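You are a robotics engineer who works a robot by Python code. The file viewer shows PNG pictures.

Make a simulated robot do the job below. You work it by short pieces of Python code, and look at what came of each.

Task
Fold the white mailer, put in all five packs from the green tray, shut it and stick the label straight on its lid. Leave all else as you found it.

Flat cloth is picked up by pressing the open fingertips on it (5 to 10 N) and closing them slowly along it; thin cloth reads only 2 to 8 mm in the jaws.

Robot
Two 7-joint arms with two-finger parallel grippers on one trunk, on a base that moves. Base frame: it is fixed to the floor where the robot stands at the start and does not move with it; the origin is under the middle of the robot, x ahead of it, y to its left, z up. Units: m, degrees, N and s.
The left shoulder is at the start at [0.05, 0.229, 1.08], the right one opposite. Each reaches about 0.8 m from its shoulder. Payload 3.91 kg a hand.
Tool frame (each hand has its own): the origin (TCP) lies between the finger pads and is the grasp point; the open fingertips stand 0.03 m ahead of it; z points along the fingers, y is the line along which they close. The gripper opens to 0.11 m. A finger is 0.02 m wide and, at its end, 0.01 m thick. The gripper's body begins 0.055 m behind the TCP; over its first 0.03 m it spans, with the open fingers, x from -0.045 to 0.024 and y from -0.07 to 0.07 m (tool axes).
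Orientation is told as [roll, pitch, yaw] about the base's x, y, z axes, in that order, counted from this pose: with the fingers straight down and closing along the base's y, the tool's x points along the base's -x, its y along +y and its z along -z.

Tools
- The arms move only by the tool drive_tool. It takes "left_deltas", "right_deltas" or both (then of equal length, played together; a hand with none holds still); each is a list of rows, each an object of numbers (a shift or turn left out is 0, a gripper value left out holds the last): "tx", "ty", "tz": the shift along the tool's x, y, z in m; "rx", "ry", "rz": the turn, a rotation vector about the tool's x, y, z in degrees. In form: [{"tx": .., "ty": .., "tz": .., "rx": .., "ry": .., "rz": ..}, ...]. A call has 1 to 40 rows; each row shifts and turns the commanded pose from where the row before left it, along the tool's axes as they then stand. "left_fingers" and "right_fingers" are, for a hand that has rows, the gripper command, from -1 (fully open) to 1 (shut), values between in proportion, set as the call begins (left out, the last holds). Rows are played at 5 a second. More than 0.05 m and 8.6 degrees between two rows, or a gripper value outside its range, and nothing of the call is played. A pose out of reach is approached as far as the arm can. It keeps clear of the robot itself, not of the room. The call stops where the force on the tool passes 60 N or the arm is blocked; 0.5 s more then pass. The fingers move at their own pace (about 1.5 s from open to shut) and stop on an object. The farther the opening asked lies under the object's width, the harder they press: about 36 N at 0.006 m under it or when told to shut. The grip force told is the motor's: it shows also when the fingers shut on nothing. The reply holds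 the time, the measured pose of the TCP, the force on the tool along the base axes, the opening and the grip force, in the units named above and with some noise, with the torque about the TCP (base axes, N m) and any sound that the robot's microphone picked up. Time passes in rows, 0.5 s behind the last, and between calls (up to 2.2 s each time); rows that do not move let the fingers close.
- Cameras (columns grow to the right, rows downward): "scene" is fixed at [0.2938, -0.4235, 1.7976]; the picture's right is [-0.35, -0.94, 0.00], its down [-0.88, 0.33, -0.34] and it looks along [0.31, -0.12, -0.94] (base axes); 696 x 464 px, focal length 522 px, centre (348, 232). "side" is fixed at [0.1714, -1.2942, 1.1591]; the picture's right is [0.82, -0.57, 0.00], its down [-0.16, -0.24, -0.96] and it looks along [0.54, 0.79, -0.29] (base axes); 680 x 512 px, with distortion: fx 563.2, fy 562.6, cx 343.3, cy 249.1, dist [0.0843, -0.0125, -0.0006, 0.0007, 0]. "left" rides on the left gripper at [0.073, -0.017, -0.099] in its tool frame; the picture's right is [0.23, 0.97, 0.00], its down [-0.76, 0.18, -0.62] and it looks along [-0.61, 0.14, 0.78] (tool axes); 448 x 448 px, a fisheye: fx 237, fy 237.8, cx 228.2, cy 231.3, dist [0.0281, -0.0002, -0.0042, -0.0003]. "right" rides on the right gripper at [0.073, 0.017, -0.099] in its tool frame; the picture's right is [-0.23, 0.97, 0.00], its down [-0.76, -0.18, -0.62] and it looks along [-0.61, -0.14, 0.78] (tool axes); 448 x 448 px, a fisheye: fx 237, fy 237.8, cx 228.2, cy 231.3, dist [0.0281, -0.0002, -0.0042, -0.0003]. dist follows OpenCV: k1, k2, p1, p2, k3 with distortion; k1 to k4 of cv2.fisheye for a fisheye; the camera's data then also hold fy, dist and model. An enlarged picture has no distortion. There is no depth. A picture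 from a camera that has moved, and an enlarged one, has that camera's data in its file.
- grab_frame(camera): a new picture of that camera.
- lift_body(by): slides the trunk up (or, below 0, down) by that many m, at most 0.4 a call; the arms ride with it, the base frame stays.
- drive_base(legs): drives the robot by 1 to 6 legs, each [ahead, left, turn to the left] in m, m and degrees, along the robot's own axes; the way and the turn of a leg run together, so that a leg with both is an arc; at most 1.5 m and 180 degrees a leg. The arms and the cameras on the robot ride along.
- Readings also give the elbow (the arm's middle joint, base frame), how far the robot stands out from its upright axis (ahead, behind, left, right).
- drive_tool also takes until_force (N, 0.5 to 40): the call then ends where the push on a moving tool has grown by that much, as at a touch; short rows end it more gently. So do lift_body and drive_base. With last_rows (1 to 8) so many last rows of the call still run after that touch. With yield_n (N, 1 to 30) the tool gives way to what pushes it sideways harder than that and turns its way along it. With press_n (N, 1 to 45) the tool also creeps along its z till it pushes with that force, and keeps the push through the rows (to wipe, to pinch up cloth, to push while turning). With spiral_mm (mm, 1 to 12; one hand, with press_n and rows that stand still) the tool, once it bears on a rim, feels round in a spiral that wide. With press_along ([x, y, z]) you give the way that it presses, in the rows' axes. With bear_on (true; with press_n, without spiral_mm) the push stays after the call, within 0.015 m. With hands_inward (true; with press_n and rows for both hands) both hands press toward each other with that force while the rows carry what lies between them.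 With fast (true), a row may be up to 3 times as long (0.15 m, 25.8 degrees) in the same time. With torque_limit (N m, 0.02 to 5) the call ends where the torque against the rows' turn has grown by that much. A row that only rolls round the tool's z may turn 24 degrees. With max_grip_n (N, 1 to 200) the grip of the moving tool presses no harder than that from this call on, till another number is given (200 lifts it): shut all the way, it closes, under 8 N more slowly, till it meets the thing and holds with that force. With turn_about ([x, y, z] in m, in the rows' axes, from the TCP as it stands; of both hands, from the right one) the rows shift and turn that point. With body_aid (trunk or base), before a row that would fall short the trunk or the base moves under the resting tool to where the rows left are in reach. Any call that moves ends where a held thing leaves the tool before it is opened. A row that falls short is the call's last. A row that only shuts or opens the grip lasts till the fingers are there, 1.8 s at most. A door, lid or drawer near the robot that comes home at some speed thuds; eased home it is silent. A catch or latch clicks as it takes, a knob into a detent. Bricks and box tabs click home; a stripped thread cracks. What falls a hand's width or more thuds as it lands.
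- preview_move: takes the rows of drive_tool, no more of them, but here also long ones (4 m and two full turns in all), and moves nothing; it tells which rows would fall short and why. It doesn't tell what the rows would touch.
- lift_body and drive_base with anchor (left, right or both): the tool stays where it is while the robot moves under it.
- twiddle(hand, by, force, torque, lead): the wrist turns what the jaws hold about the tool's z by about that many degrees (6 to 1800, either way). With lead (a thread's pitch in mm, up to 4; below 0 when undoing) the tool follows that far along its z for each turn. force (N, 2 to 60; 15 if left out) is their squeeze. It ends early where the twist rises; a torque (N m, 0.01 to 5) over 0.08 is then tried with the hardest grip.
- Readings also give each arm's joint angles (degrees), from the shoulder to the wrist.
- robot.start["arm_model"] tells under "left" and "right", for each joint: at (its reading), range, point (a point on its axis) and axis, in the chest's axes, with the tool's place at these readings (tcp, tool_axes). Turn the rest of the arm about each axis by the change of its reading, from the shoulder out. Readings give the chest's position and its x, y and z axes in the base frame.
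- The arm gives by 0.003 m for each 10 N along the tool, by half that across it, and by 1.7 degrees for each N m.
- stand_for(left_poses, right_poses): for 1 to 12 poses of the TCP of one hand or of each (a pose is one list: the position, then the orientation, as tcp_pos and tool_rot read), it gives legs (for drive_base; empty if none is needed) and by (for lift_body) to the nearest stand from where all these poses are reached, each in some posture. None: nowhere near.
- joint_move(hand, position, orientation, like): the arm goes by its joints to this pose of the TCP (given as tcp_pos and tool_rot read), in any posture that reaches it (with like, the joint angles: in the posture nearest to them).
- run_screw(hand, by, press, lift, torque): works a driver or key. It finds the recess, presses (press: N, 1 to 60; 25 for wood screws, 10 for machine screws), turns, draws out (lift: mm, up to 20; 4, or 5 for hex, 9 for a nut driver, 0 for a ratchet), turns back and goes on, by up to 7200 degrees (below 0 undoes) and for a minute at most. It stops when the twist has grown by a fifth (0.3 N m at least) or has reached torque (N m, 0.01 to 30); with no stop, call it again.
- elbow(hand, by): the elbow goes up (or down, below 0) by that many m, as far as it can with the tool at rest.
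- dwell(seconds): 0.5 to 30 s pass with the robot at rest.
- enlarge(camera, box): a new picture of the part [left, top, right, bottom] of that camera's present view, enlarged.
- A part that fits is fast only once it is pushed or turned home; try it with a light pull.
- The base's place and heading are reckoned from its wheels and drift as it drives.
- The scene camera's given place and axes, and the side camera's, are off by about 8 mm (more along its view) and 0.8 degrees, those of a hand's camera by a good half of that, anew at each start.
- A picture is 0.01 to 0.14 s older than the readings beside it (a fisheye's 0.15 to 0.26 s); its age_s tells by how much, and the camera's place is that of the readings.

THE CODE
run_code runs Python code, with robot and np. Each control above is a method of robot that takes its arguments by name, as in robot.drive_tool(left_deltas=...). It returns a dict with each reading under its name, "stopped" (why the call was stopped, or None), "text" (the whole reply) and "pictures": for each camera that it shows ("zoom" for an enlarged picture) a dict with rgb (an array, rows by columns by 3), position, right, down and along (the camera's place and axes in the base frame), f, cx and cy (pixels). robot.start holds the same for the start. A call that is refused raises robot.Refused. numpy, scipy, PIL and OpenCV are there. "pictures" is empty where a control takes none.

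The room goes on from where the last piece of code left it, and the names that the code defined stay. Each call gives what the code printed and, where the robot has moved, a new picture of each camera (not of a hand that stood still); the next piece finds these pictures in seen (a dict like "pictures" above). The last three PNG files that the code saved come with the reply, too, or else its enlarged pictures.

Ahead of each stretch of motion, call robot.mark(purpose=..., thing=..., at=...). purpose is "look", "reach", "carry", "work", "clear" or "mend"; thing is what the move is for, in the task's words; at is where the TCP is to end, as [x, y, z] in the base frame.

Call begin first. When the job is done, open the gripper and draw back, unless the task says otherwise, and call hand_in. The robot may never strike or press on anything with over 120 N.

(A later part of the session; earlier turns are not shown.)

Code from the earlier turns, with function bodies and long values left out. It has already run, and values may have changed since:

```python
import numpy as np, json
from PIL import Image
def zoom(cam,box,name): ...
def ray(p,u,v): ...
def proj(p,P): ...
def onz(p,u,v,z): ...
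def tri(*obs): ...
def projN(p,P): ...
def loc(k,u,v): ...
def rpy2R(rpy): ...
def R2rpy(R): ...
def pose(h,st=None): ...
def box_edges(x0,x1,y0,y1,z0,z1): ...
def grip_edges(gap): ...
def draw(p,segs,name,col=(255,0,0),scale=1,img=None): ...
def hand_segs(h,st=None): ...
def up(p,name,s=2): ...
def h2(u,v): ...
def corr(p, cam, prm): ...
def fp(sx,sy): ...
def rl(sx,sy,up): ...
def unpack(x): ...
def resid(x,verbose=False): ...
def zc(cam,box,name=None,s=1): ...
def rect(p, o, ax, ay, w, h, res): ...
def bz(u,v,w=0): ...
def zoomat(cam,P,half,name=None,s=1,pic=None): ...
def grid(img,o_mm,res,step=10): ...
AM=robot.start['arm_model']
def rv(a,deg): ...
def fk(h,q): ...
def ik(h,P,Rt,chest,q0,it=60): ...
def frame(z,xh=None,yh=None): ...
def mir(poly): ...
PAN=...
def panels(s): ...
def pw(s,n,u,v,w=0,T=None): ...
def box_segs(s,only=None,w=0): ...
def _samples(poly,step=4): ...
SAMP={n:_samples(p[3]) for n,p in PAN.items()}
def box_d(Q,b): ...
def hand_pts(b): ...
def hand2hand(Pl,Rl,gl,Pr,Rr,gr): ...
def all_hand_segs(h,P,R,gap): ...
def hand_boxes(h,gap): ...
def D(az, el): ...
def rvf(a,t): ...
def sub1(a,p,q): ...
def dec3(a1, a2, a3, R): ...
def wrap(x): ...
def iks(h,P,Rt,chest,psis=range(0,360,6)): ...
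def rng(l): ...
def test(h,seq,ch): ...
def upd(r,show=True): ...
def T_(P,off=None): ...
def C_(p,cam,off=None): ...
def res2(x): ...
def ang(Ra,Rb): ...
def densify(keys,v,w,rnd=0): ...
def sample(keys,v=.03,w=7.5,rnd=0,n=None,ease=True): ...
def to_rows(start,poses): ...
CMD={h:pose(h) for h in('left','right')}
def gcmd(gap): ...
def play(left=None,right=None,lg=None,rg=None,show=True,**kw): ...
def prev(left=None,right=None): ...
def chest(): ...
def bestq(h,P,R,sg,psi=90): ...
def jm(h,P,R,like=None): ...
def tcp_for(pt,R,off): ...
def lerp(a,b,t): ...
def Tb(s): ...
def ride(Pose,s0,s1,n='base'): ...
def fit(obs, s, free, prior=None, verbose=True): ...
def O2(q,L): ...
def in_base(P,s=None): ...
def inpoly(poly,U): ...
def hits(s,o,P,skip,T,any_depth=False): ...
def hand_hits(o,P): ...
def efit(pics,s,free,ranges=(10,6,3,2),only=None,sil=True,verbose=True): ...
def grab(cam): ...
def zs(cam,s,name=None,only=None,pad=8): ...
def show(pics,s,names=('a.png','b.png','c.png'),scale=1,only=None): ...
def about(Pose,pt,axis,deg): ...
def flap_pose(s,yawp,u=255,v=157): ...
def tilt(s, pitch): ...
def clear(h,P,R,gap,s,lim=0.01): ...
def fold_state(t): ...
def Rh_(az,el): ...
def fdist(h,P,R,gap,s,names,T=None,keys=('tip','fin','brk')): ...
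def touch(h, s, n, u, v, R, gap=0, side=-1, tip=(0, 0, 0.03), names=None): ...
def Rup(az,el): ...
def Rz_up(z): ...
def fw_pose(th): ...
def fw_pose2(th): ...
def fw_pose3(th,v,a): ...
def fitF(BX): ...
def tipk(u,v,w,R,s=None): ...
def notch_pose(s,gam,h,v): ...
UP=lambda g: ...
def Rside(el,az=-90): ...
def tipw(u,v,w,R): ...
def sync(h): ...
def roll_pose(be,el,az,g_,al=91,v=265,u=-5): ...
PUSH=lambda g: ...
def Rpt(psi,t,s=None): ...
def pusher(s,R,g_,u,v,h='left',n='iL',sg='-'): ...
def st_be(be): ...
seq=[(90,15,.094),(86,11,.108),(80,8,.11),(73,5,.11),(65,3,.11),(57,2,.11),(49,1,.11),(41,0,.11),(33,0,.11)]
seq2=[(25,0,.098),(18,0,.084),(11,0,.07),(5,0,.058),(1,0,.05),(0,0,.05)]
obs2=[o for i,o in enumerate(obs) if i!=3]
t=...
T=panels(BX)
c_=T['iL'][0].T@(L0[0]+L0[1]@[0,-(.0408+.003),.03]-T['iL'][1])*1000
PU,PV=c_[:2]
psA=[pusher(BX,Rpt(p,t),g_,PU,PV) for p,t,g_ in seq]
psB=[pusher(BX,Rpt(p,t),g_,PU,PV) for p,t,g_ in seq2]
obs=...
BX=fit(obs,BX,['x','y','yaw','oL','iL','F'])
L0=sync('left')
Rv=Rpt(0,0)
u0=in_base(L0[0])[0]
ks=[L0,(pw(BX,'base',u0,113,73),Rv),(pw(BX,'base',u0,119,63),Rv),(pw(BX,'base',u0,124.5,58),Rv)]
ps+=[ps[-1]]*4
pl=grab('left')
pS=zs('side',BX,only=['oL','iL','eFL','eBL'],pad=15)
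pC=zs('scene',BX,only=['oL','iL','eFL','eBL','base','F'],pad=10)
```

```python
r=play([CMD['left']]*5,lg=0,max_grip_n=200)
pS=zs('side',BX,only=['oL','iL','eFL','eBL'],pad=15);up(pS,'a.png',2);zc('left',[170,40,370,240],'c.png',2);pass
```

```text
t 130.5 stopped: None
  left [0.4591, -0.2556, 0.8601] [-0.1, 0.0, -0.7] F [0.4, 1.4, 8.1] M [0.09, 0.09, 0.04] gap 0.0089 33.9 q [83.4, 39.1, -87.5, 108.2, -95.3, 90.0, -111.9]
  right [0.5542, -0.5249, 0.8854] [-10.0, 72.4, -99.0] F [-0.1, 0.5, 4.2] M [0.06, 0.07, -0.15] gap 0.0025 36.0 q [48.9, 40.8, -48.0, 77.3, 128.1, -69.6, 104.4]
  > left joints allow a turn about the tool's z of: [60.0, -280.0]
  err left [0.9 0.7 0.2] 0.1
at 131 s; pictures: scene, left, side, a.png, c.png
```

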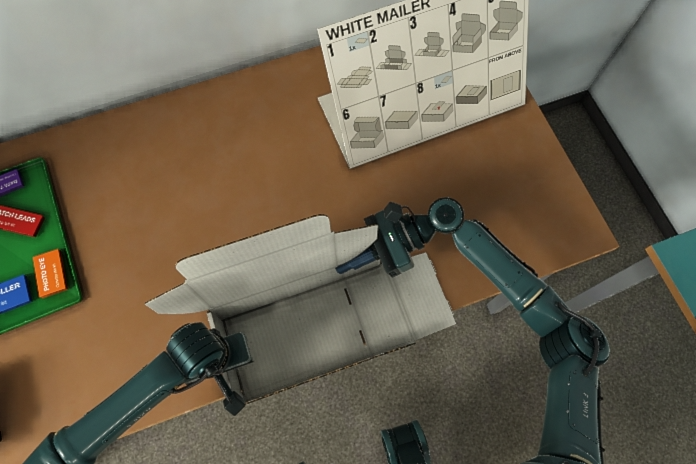

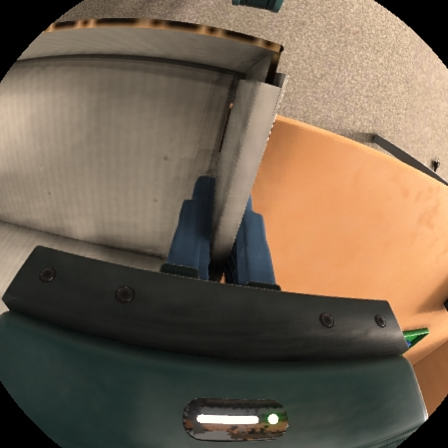

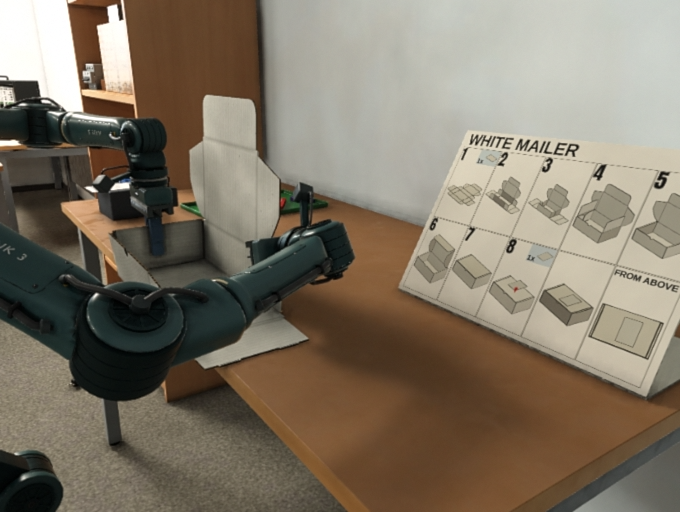

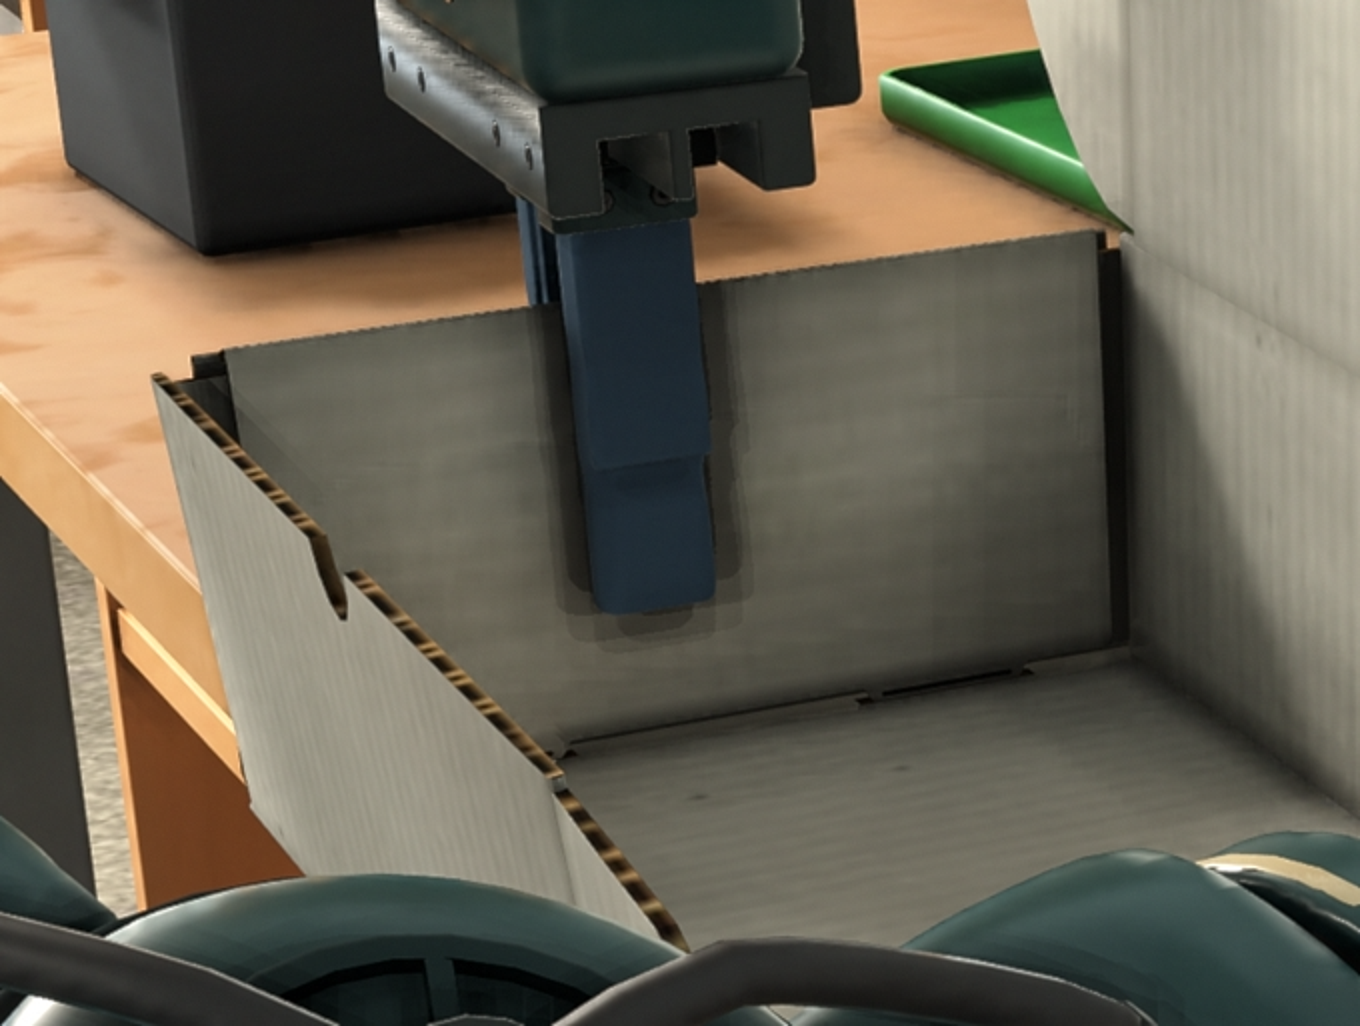

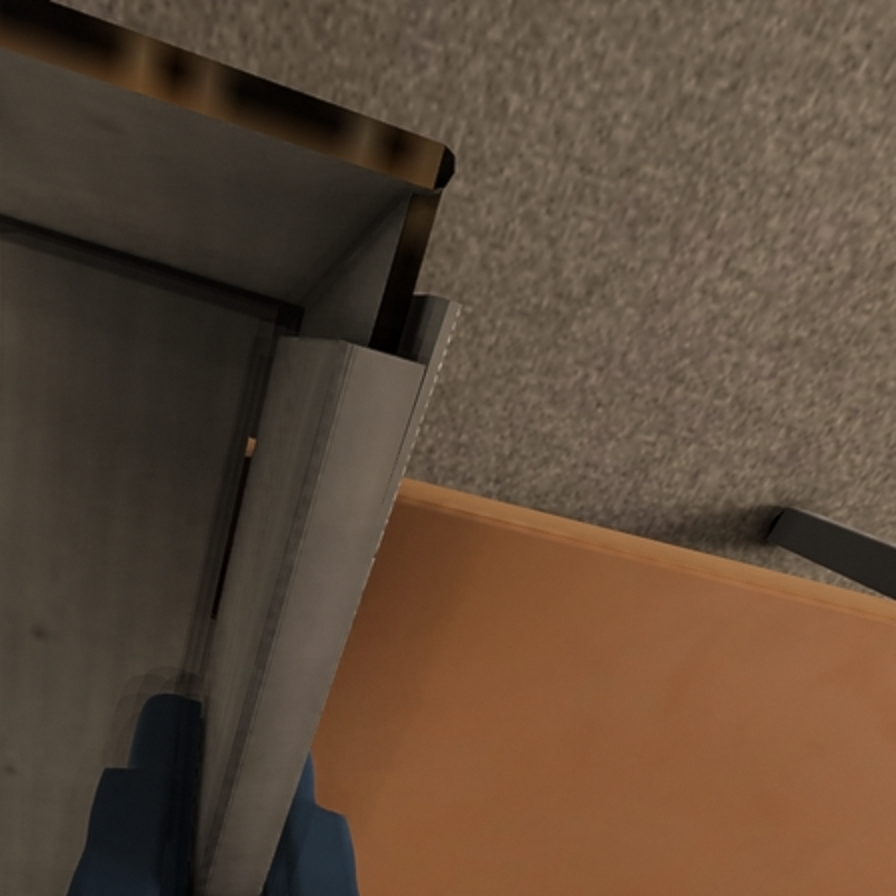

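```python
import inspect
BX.update(oL=90,sL=90,iL=90,eFL=90,eBL=90,F=85,B=87)
ps=zs('scene',BX,'a.png',pad=15); pd=zs('side',BX,'b.png',pad=15)
pl=grab('left');pr=grab('right')
im=Image.new('RGB',(1792,896))
im.paste(Image.fromarray(pl['rgb']).resize((896,896),Image.BICUBIC),(0,0));im.paste(Image.fromarray(pr['rgb']).resize((896,896),Image.BICUBIC),(896,0));im.save('c.png')
print(PAN)
```

```text
{'base': (None, None, None, [(-82.5, -128), (82.5, -128), (82.5, 128), (-82.5, 128)]), 'F': ('base', (-82.5, 0), (0, 1), [(-163.5, -125), (-82.5, -125), (-82.5, 125), (-163.5, 125)]), 'B': ('base', (82.5, 0), (0, -1), [(82.5, -125), (164, -125), (164, 125), (82.5, 125)]), 'eFL': ('F', (0, 124.5), (1, 0), [(-84.5, 197), (-88, 201), (-145.7, 201), (-158.5, 176), (-162, 124.5), (-84.5, 124.5)]), 'eFR': ('F', (0, -124.5), (-1, 0), [(-84.5, -124.5), (-162, -124.5), (-158.5, -176), (-145.7, -201), (-88, -201), (-84.5, -197)]), 'eBL': ('B', (0, 124.5), (1, 0), [(84.5, 124.5), (162, 124.5), (158.5, 176), (145.7, 201), (88, 201), (84.5, 197)]), 'eBR': ('B', (0, -124.5), (-1, 0), [(84.5, -197), (88, -201), (145.7, -201), (158.5, -176), (162, -124.5), (84.5, -124.5)]), 'lid': ('B', (164, 0), (0, -1), [(164, -117), (323, -117), (323, 117), (164, 117)]), 'fL': ('lid', (0, 117), (1, 0), [(167, 117), (316, 117), (290, 190), (234, 190), (214, 178), (197, 166), (184, 154), (174, 141), (169, 128)]), 'fR': ('lid', (0, -117), (-1, 0), [(169, -128), (174, -141), (184, -154), (197, -166), (214, -178), (234, -190), (290, -190), (316, -117), (167, -117)]), 'T': ('lid', (323, 0), (0, -1), [(323, -112), (380, -112), (393, -106), (400, -90), (400, 90), (393, 106), (380, 112), (323, 112)]), 'oL': ('base', (0, 128), (1, 0), [(-82.5, 128), (82.5, 128), (82.5, 210.5), (-82.5, 210.5)]), 'sL': ('oL', (0, 210.5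), (1, 0), [(-78.5, 210.5), (78.5, 210.5), (78.5, 217.5), (-78.5, 217.5)]), 'iL': ('sL', (0, 217.5), (1, 0), [(-78.5, 217.5), (78.5, 217.5), (75.5, 297.5), (-75.5, 297.5)]), 'oR': ('base', (0, -128), (-1, 0), [(-82.5, -210.5), (82.5, -210.5), (82.5, -128), (-82.5, -128)]), 'sR': ('oR', (0, -210.5), (-1, 0), [(-78.5, -217.5), (78.5, -217.5), (78.5, -210.5), (-78.5, -210.5)]), 'iR': ('sR', (0, -217.5), (-1, 0), [(-75.5, -297.5), (75.5, -297.5), (78.5, -217.5), (-78.5, -217.5)])}
at 131 s; pictures: a.png, b.png, c.png
```

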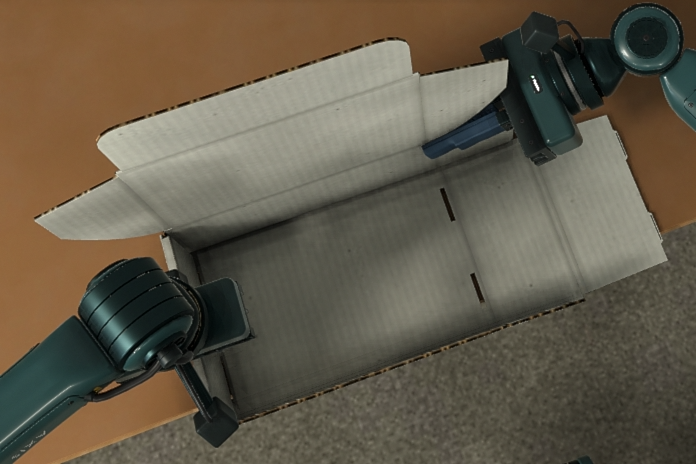

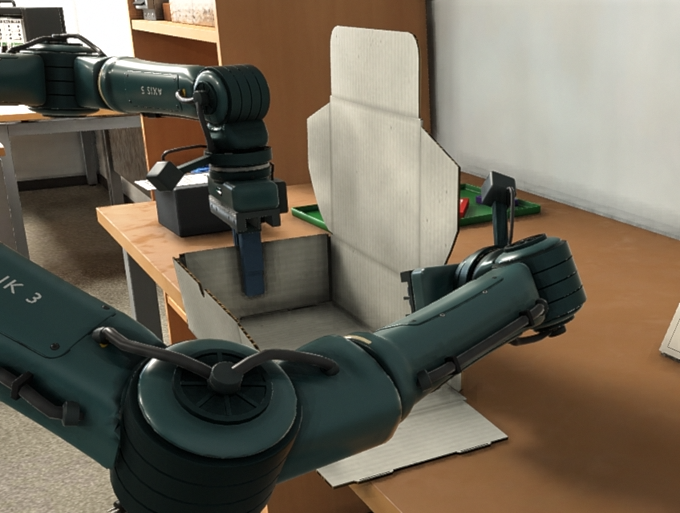

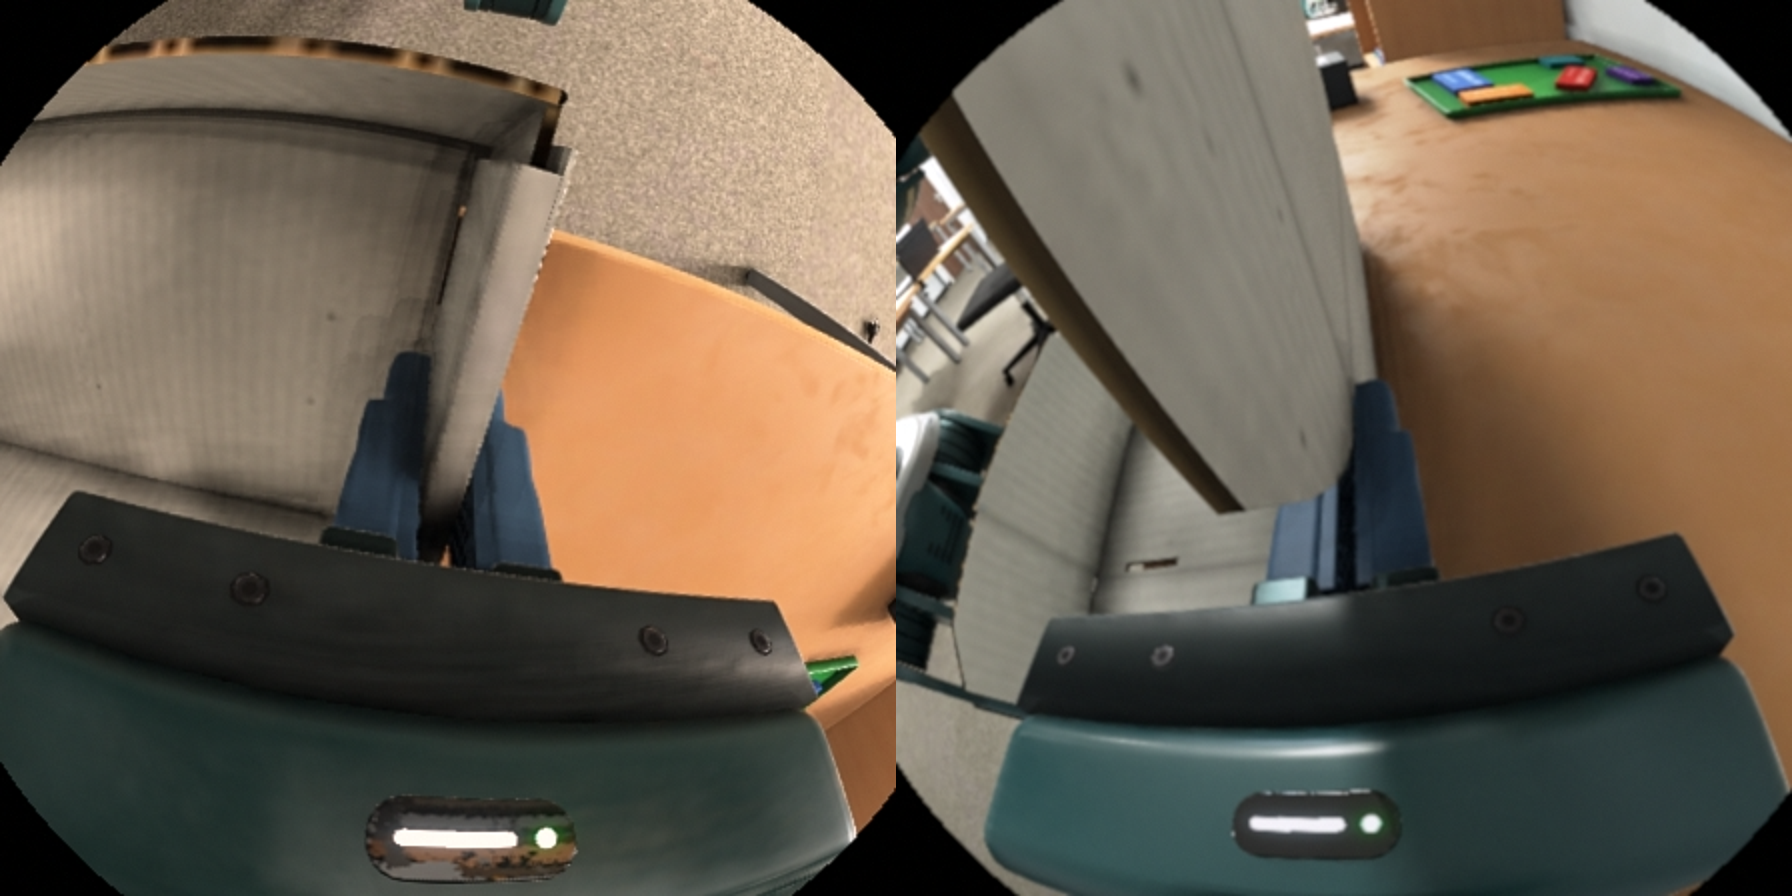

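```python
show([ps,pd],BX)
draw(pl,box_segs(BX),'c.png',scale=2)
```

```text
at 131 s; pictures: a.png, b.png, c.png
```

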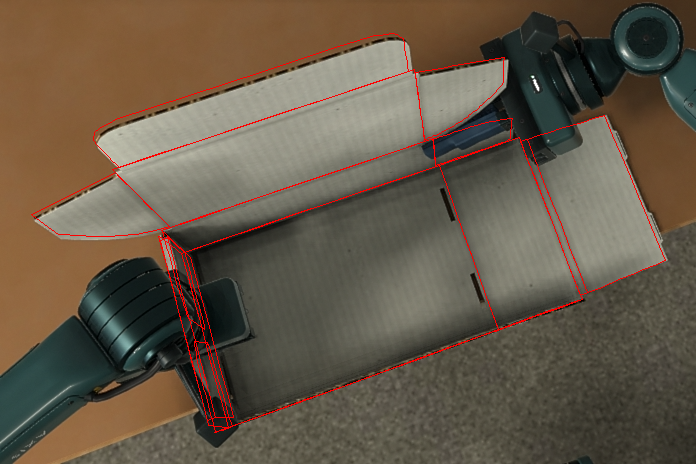

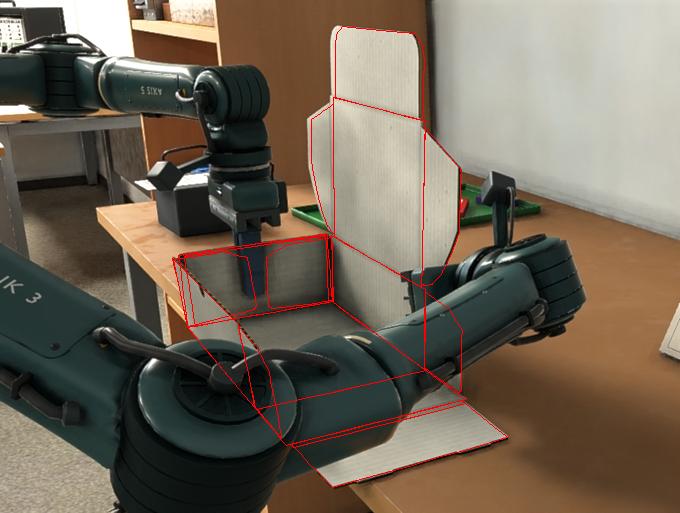

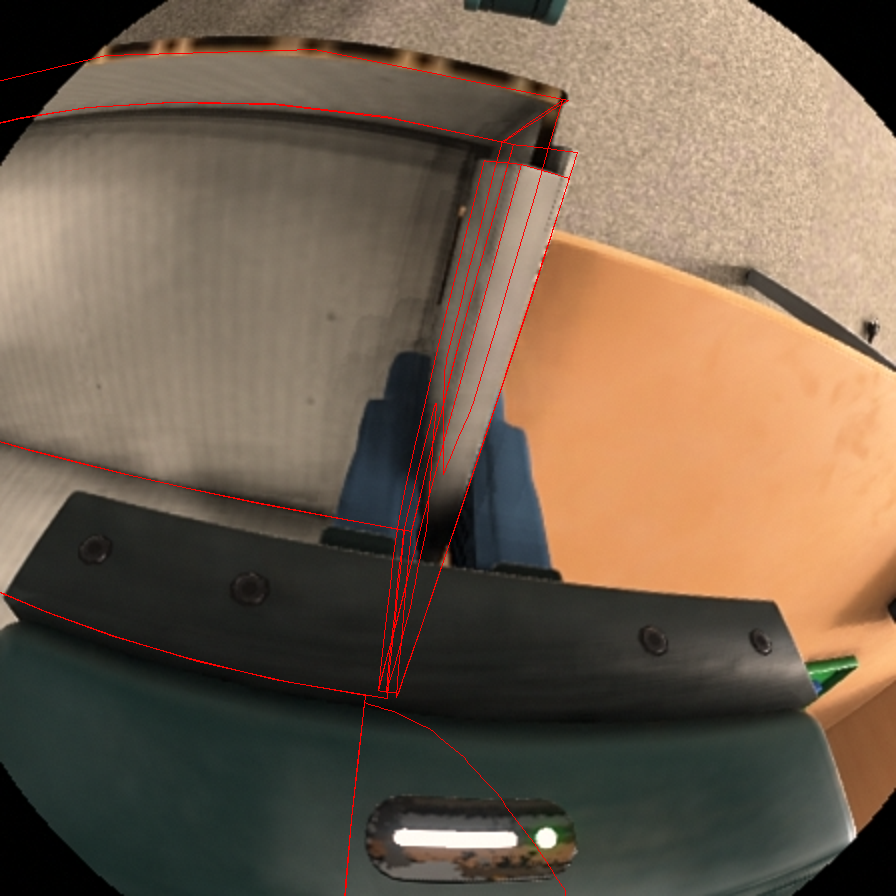

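```python
G=.096
RE=Rup(90+BX['yaw'],20)
def earpose(s,n,th,R=RE,g=G,hh=42,r0=48,r1=38):
    s=dict(s);s[n]=th
    sg='+' if n=='eBR' else '-';k=1 if sg=='+' else -1
    T=panels(s);nr=-T[n][0][:,2]
    inner=th<=90
    pt=pw(s,n,k*(82.5+hh),-(124.5+(r0 if inner else r1)),-1.5,T)
    P=pt-R@np.array([0,k*(g/2+(0 if inner else .01)),.03])+nr*.02
    for i in range(40):
        Q=((SAMP[n]@T[n][0].T+T[n][1])-P)@R
        d=min(box_d(Q,b).min()-.0015 for kk,b in hand_boxes('right',g).items() if kk in('tip'+sg,'fin'+sg))
        if d<.0002: break
        P=P-nr*max(d*.8,.0002)
    return P,R
s=dict(BX);s['B']=86
for n in('eBR','eFR'):
    for th in(0,20,45,70,89,91,110,125,136):
        P,R=earpose(s,n,th);s2=dict(s);s2[n]=th
        if n=='eFR': s2['eBR']=max(65,th)
        print(n,th,in_base(P+R@[0,0,.03]),clear('right',P,R,G,s2,.008))
sync('right');print(in_base(CMD['right'][0]+CMD['right'][1]@[0,0,.03]),ang(CMD['right'][1],RE))
print(AM['right']['range'],AM['left']['range'])
```

```text
eBR 0 [  40.6 -172.5   41.7] {'tip+/eBR': 0.4, 'fin+/eBR': 0.2}
eBR 20 [  23.8 -170.6   42.9] {'tip+/eBR': 0.1}
eBR 45 [   5.7 -160.6   44.1] {'tip+/eBR': 0.1}
eBR 70 [  -6.1 -145.    44.9] {'tip+/eBR': 0.1}
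eBR 89 [ -10.4 -129.9   45.2] {'tip+/eBR': 0.0}
eBR 91 [ -10.6 -128.6   44.6] {'tip+/eBR': 0.2}
eBR 110 [  -9.6 -115.3   44.5] {'tip+/eBR': 0.1}
eBR 125 [  -5.8 -105.8   44.2] {'tip+/eBR': 0.2}
eBR 136 [ -1.3 -99.5  43.9] {'tip+/eBR': 0.2}
eFR 0 [ -41.7 -172.5   41.5] {'tip-/eFR': 0.5, 'fin-/eFR': 0.2}
eFR 20 [ -25.1 -170.8   43. ] {'tip-/eFR': 0.2}
eFR 45 [  -7.  -161.1   44.6] {'tip-/eFR': 0.2}
eFR 70 [   5.2 -145.4   45.6] {'tip-/eFR': 0.1, 'tip+/eBR': 3.8}
eFR 89 [   9.6 -130.4   46. ] {'tip-/eFR': 0.1, 'tip+/eBR': 0.5}
eFR 91 [   9.8 -128.8   45.2] {'tip-/eFR': 0.1, 'tip+/eBR': -0.0}
eFR 110 [   8.9 -115.7   45.1] {'tip-/eFR': 0.2, 'tip+/eBR': -4.0}
eFR 125 [   5.1 -106.    44.8] {'tip-/eFR': 0.1, 'tip+/eBR': -3.8}
eFR 136 [  0.6 -99.5  44.4] {'tip-/eFR': 0.2, 'tip+/eBR': -0.2}
[  84.9 -114.3   73.9] 4.1752438081633745
[[-66.0, 170.0], [-23.0, 147.0], [-147.0, 147.0], [2.0, 144.0], [-164.0, 164.0], [-115.0, 115.0], [-172.0, 172.0]] [[-66.0, 170.0], [-23.0, 147.0], [-147.0, 147.0], [2.0, 144.0], [-164.0, 164.0], [-115.0, 115.0], [-172.0, 172.0]]
at 131 s; pictures: none, as the robot has not moved
```

```python
keys=[CMD['right'],tipk(80,-150,70,RE),tipk(52,-172,46,RE)]+[earpose(s,'eBR',th) for th in(0,15,30,45,60,75,90,105,118,128)]
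pA=[CMD['right']]*2+sample(keys,v=.018,rnd=.5)
print(len(pA))
for P,R in pA[:9]: print(in_base(P+R@[0,0,.03]),clear('right',P,R,G,s,.006))
prev(right=pA)
robot.mark(purpose='work',thing='mailer: right back ear',at=[float(x) for x in pA[-1][0]])
r=play(right=pA+[pA[-1]]*3,rg=G)
```

```text
14
[  84.9 -114.3   73.9] {}
[  84.9 -114.3   73.9] {}
[  83.7 -122.9   72.9] {}
[  81.  -139.9   70.8] {}
[  74.5 -153.4   65.3] {}
[  63.7 -162.7   56.1] {}
[  51.4 -170.1   47.1] {}
[  36.  -171.7   42.8] {'tip+/eBR': -4.1, 'fin+/eBR': -4.3}
[  19.5 -167.9   43.2] {'tip+/eBR': 5.9, 'fin+/eBR': 1.5}
every row is in reach
t 135.3 stopped: None
  left [0.4589, -0.2558, 0.8601] [-0.1, 0.0, -0.9] F [0.5, 1.1, 8.2] M [0.07, 0.08, -0.09] gap 0.0089 34.1 q [83.3, 39.1, -87.5, 108.3, -95.4, 89.9, -112.1]
  right [0.4614, -0.5118, 0.8538] [-0.1, 70.0, -90.7] F [-0.2, -1.0, 0.7] M [0.02, -0.04, -0.05] gap 0.0957 0.0 q [35.3, 52.8, -47.8, 102.0, 124.8, -54.9, 105.7]
  > right joints allow a turn about the tool's z of: [90.0, -290.0]
  err right [-2.3  1.3 -2.5] 0.1
at 135 s; pictures: scene, right, side
```

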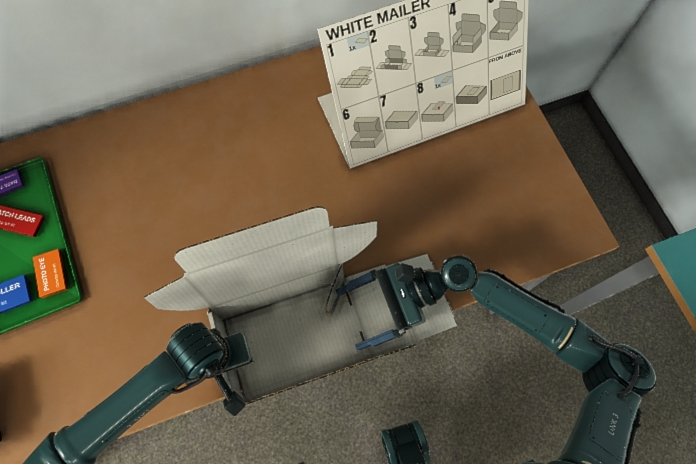

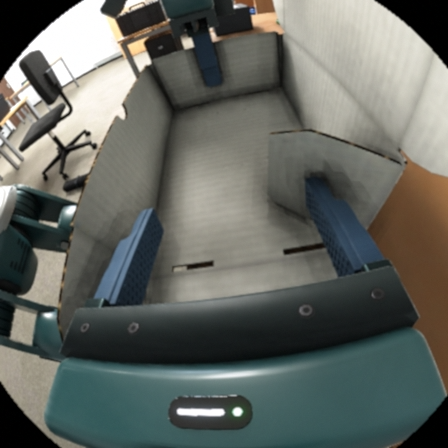

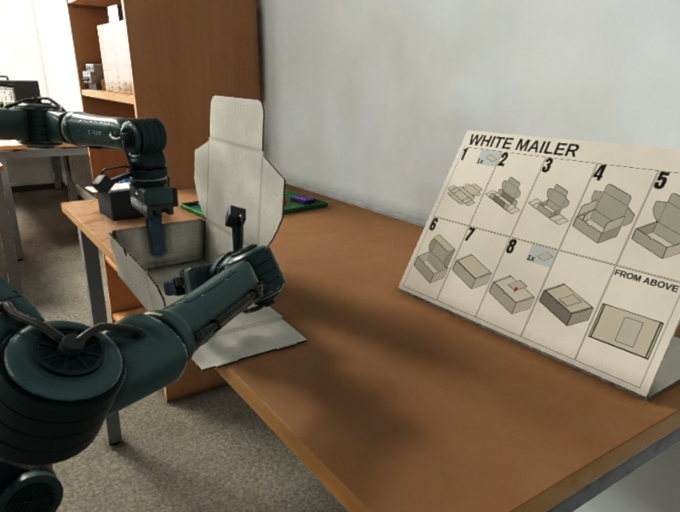

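```python
BX['eBR']=128
ps=zs('scene',BX,pad=15); pd=zs('side',BX,pad=15); pr=grab('right')
s1=efit([ps,pd],BX,['x','y','yaw','B','lid'])
show([ps,pd],s1); draw(pr,box_segs(s1),'c.png',scale=2)
```

```text
{'x': (0.4698, 0.1), 'y': (-0.3825, 0.2), 'yaw': (-1.1, 0.0), 'B': (85.7, 0.2), 'lid': (-1.6, 0.3)} n 560 med 0.77
at 135 s; pictures: a.png, b.png, c.png
```

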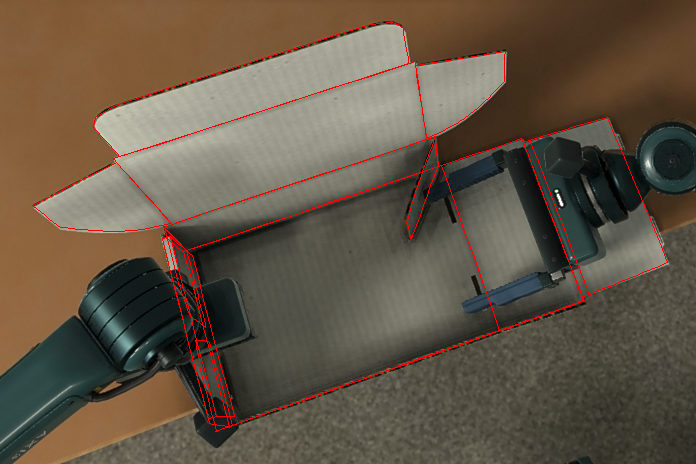

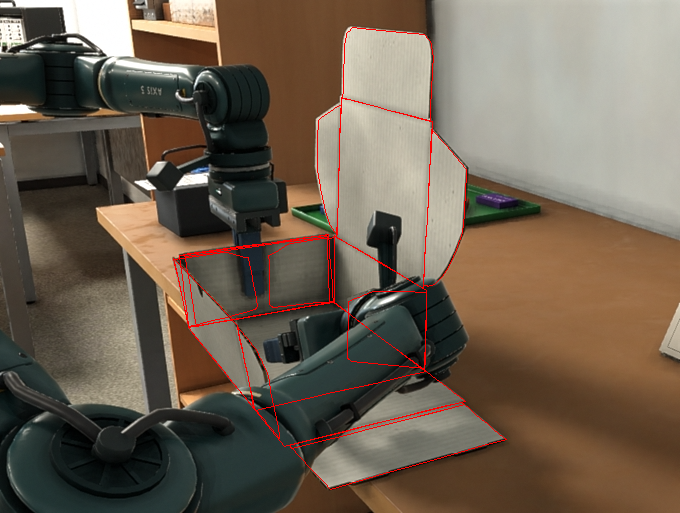

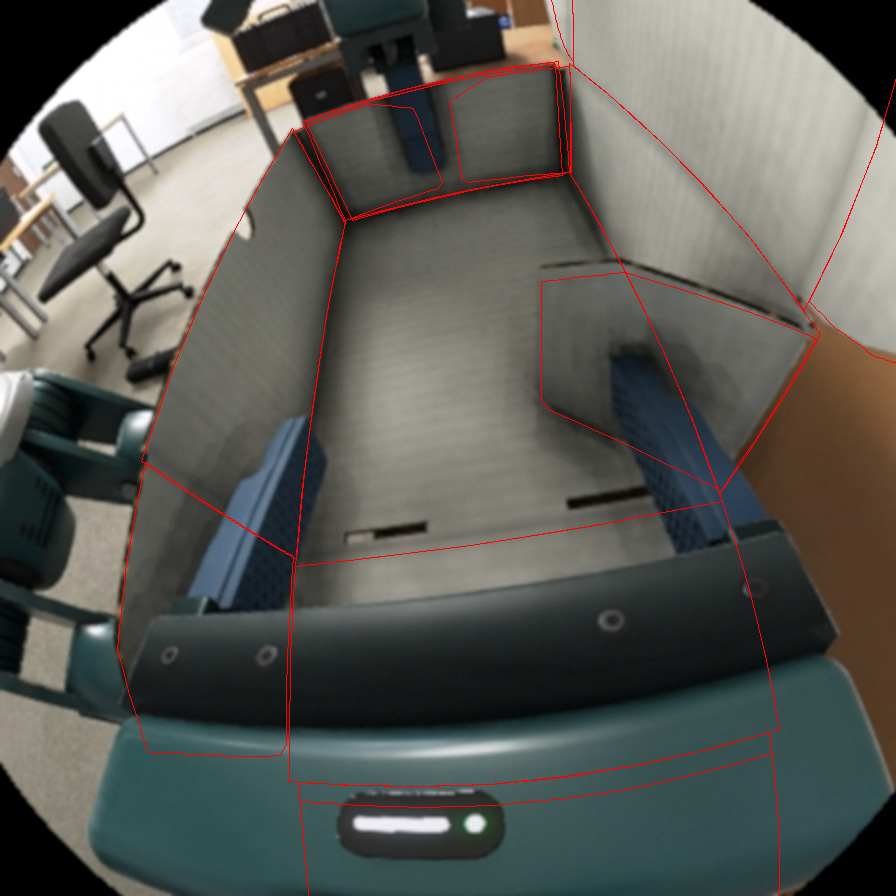

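```python
BX.update(s1);BX['y']=-.382;BX['yaw']=-1.0
s=dict(BX);s['eBR']=70
RE=Rup(90+BX['yaw'],20)
keys=[CMD['right'],tipk(-8,-200,48,RE),tipk(-16,-218,48,RE),tipk(-50,-219,46,RE),tipk(-55,-200,44,RE),tipk(-53,-174,42,RE)]+[earpose(s,'eFR',th,R=RE) for th in(0,15,30,45,60,75,90,105,118)]
pB=sample(keys,v=.022,rnd=.4)
print(len(pB))
for P,R in pB[:13]: print(in_base(P+R@[0,0,.03]),clear('right',P,R,G,s,.008))
prev(right=pB)
```

```text
15
[  -4.4 -113.7   44.6] {'tip+/eBR': -5.8, 'fin+/eBR': -2.8}
[  -5.3 -135.2   45.4] {'tip+/eBR': -5.8}
[  -6.2 -156.8   46.3] {}
[  -7.1 -178.3   47.1] {}
[  -9.3 -199.5   47.9] {}
[ -19.3 -215.6   47.7] {}
[ -38.8 -218.2   46.6] {}
[ -52.1 -208.2   44.9] {}
[ -53.7 -187.8   43.1] {}
[ -44.4 -173.9   42. ] {'tip-/eFR': 3.2, 'fin-/eFR': 2.8}
[ -24.2 -169.5   43.1] {'tip-/eFR': 1.9, 'fin-/eFR': -2.1}
[  -6.2 -158.9   44.6] {}
[   5.6 -141.6   45.6] {'tip+/eBR': 0.8}
every row is in reach
at 135 s; pictures: scene, side
```

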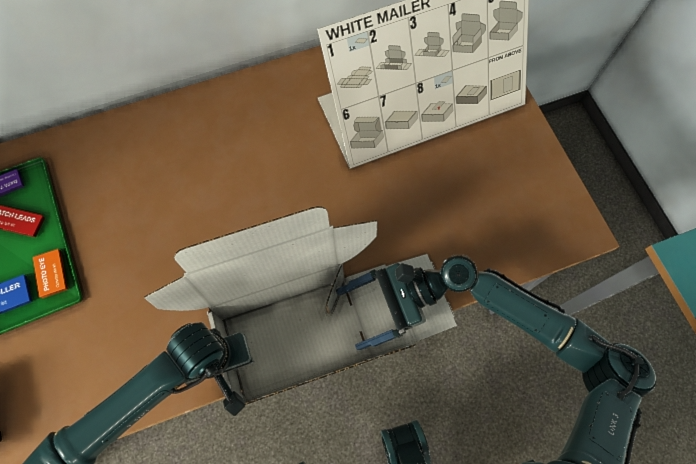

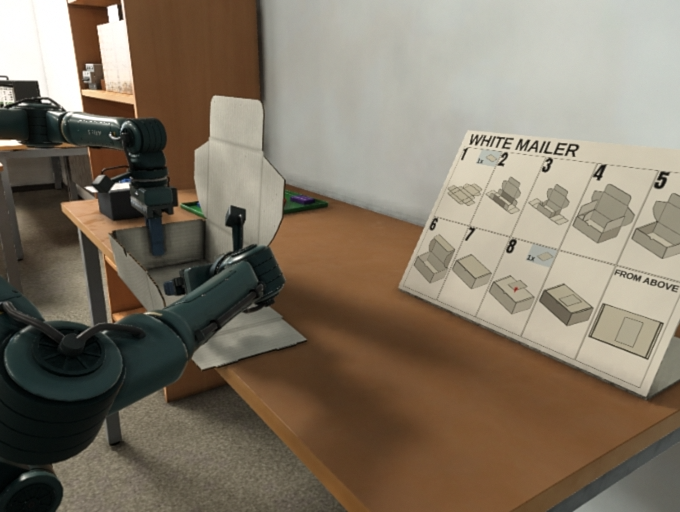

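```python
robot.mark(purpose='work',thing='mailer: right front ear',at=[float(x) for x in earpose(s,'eFR',136,R=RE)[0]])
r=play(right=pB)
Pe=(earpose(s,'eFR',136,R=RE)[0]+earpose(s,'eBR',136,R=RE)[0])/2
r=play(right=sample([CMD['right'],(Pe,RE)],v=.004,ease=False),until_force=10)
print(in_base(pose('right')[0]+RE@[0,0,.03]))
```

```text
t 138.7 stopped: None
  left [0.4593, -0.2555, 0.8601] [-0.2, 0.0, -0.3] F [0.1, 2.2, 7.0] M [-0.01, 0.15, 0.2] gap 0.0089 34.3 q [83.3, 39.2, -87.5, 108.3, -95.4, 89.8, -111.6]
  right [0.4746, -0.5216, 0.859] [-0.1, 69.9, -90.8] F [1.0, -3.3, 0.7] M [-0.02, 0.0, 0.01] gap 0.0958 0.7 q [36.8, 52.3, -47.2, 99.2, 125.5, -57.3, 105.2]
  > right joints allow a turn about the tool's z of: [90.0, -280.0]
  err right [ 0.  -0.9  1.9] 0.3
t 139.9 stopped: None
  left [0.4593, -0.2555, 0.8601] [-0.1, 0.0, -0.5] F [0.6, 2.0, 7.0] M [0.09, 0.12, 0.11] gap 0.0089 33.8 q [83.3, 39.1, -87.5, 108.2, -95.4, 89.9, -111.8]
  right [0.467, -0.5093, 0.8565] [0.4, 70.0, -90.7] F [0.9, -3.0, 2.1] M [0.01, 0.04, -0.01] gap 0.0957 0.0 q [36.1, 51.9, -47.9, 101.2, 124.1, -54.9, 106.3]
  > right joints allow a turn about the tool's z of: [90.0, -290.0]
  err right [-0.3  0.3  0.1] 0.2
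[ -0.5 -99.1  44.3]
at 140 s; pictures: scene, right, side
```

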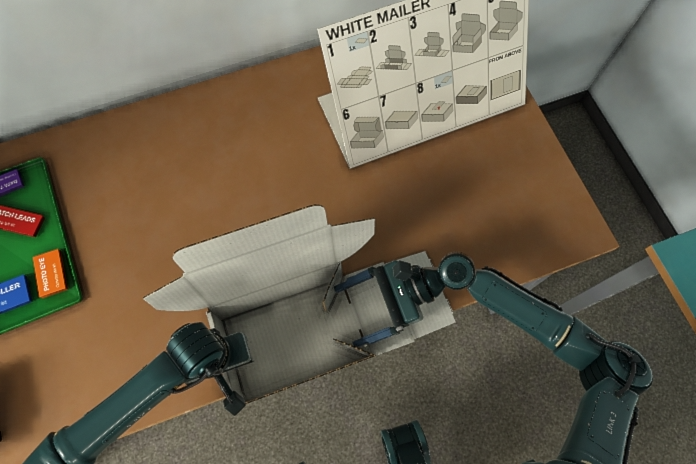

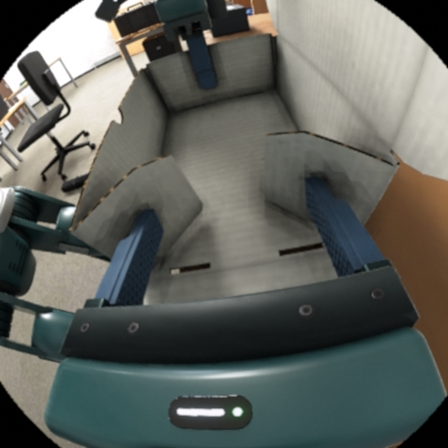

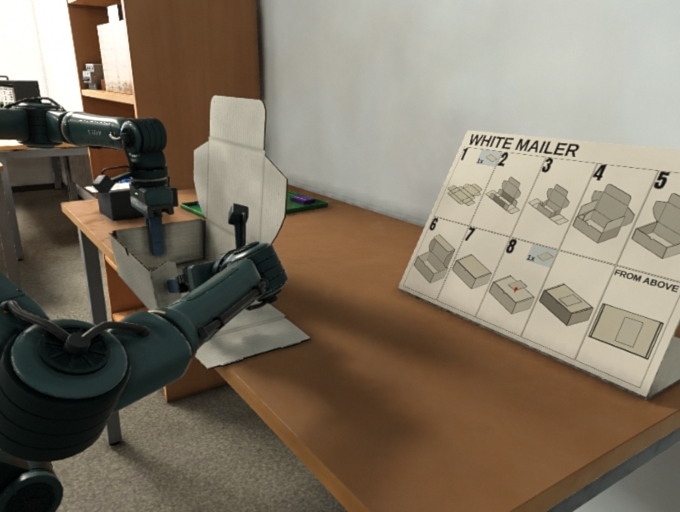

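```python
BX['eBR']=134;BX['eFR']=134
ps=zs('scene',BX,pad=15); pd=zs('side',BX,pad=15); pr=grab('right')
s1=efit([ps,pd],BX,['x','y','yaw','B','lid'])
show([ps,pd],s1); draw(pr,box_segs(s1),'c.png',scale=2)
```

```text
{'x': (0.4723, 0.2), 'y': (-0.3818, 0.2), 'yaw': (-0.3, 0.1), 'B': (85.9, 0.2), 'lid': (-1.9, 0.3)} n 531 med 0.79
at 140 s; pictures: a.png, b.png, c.png
```

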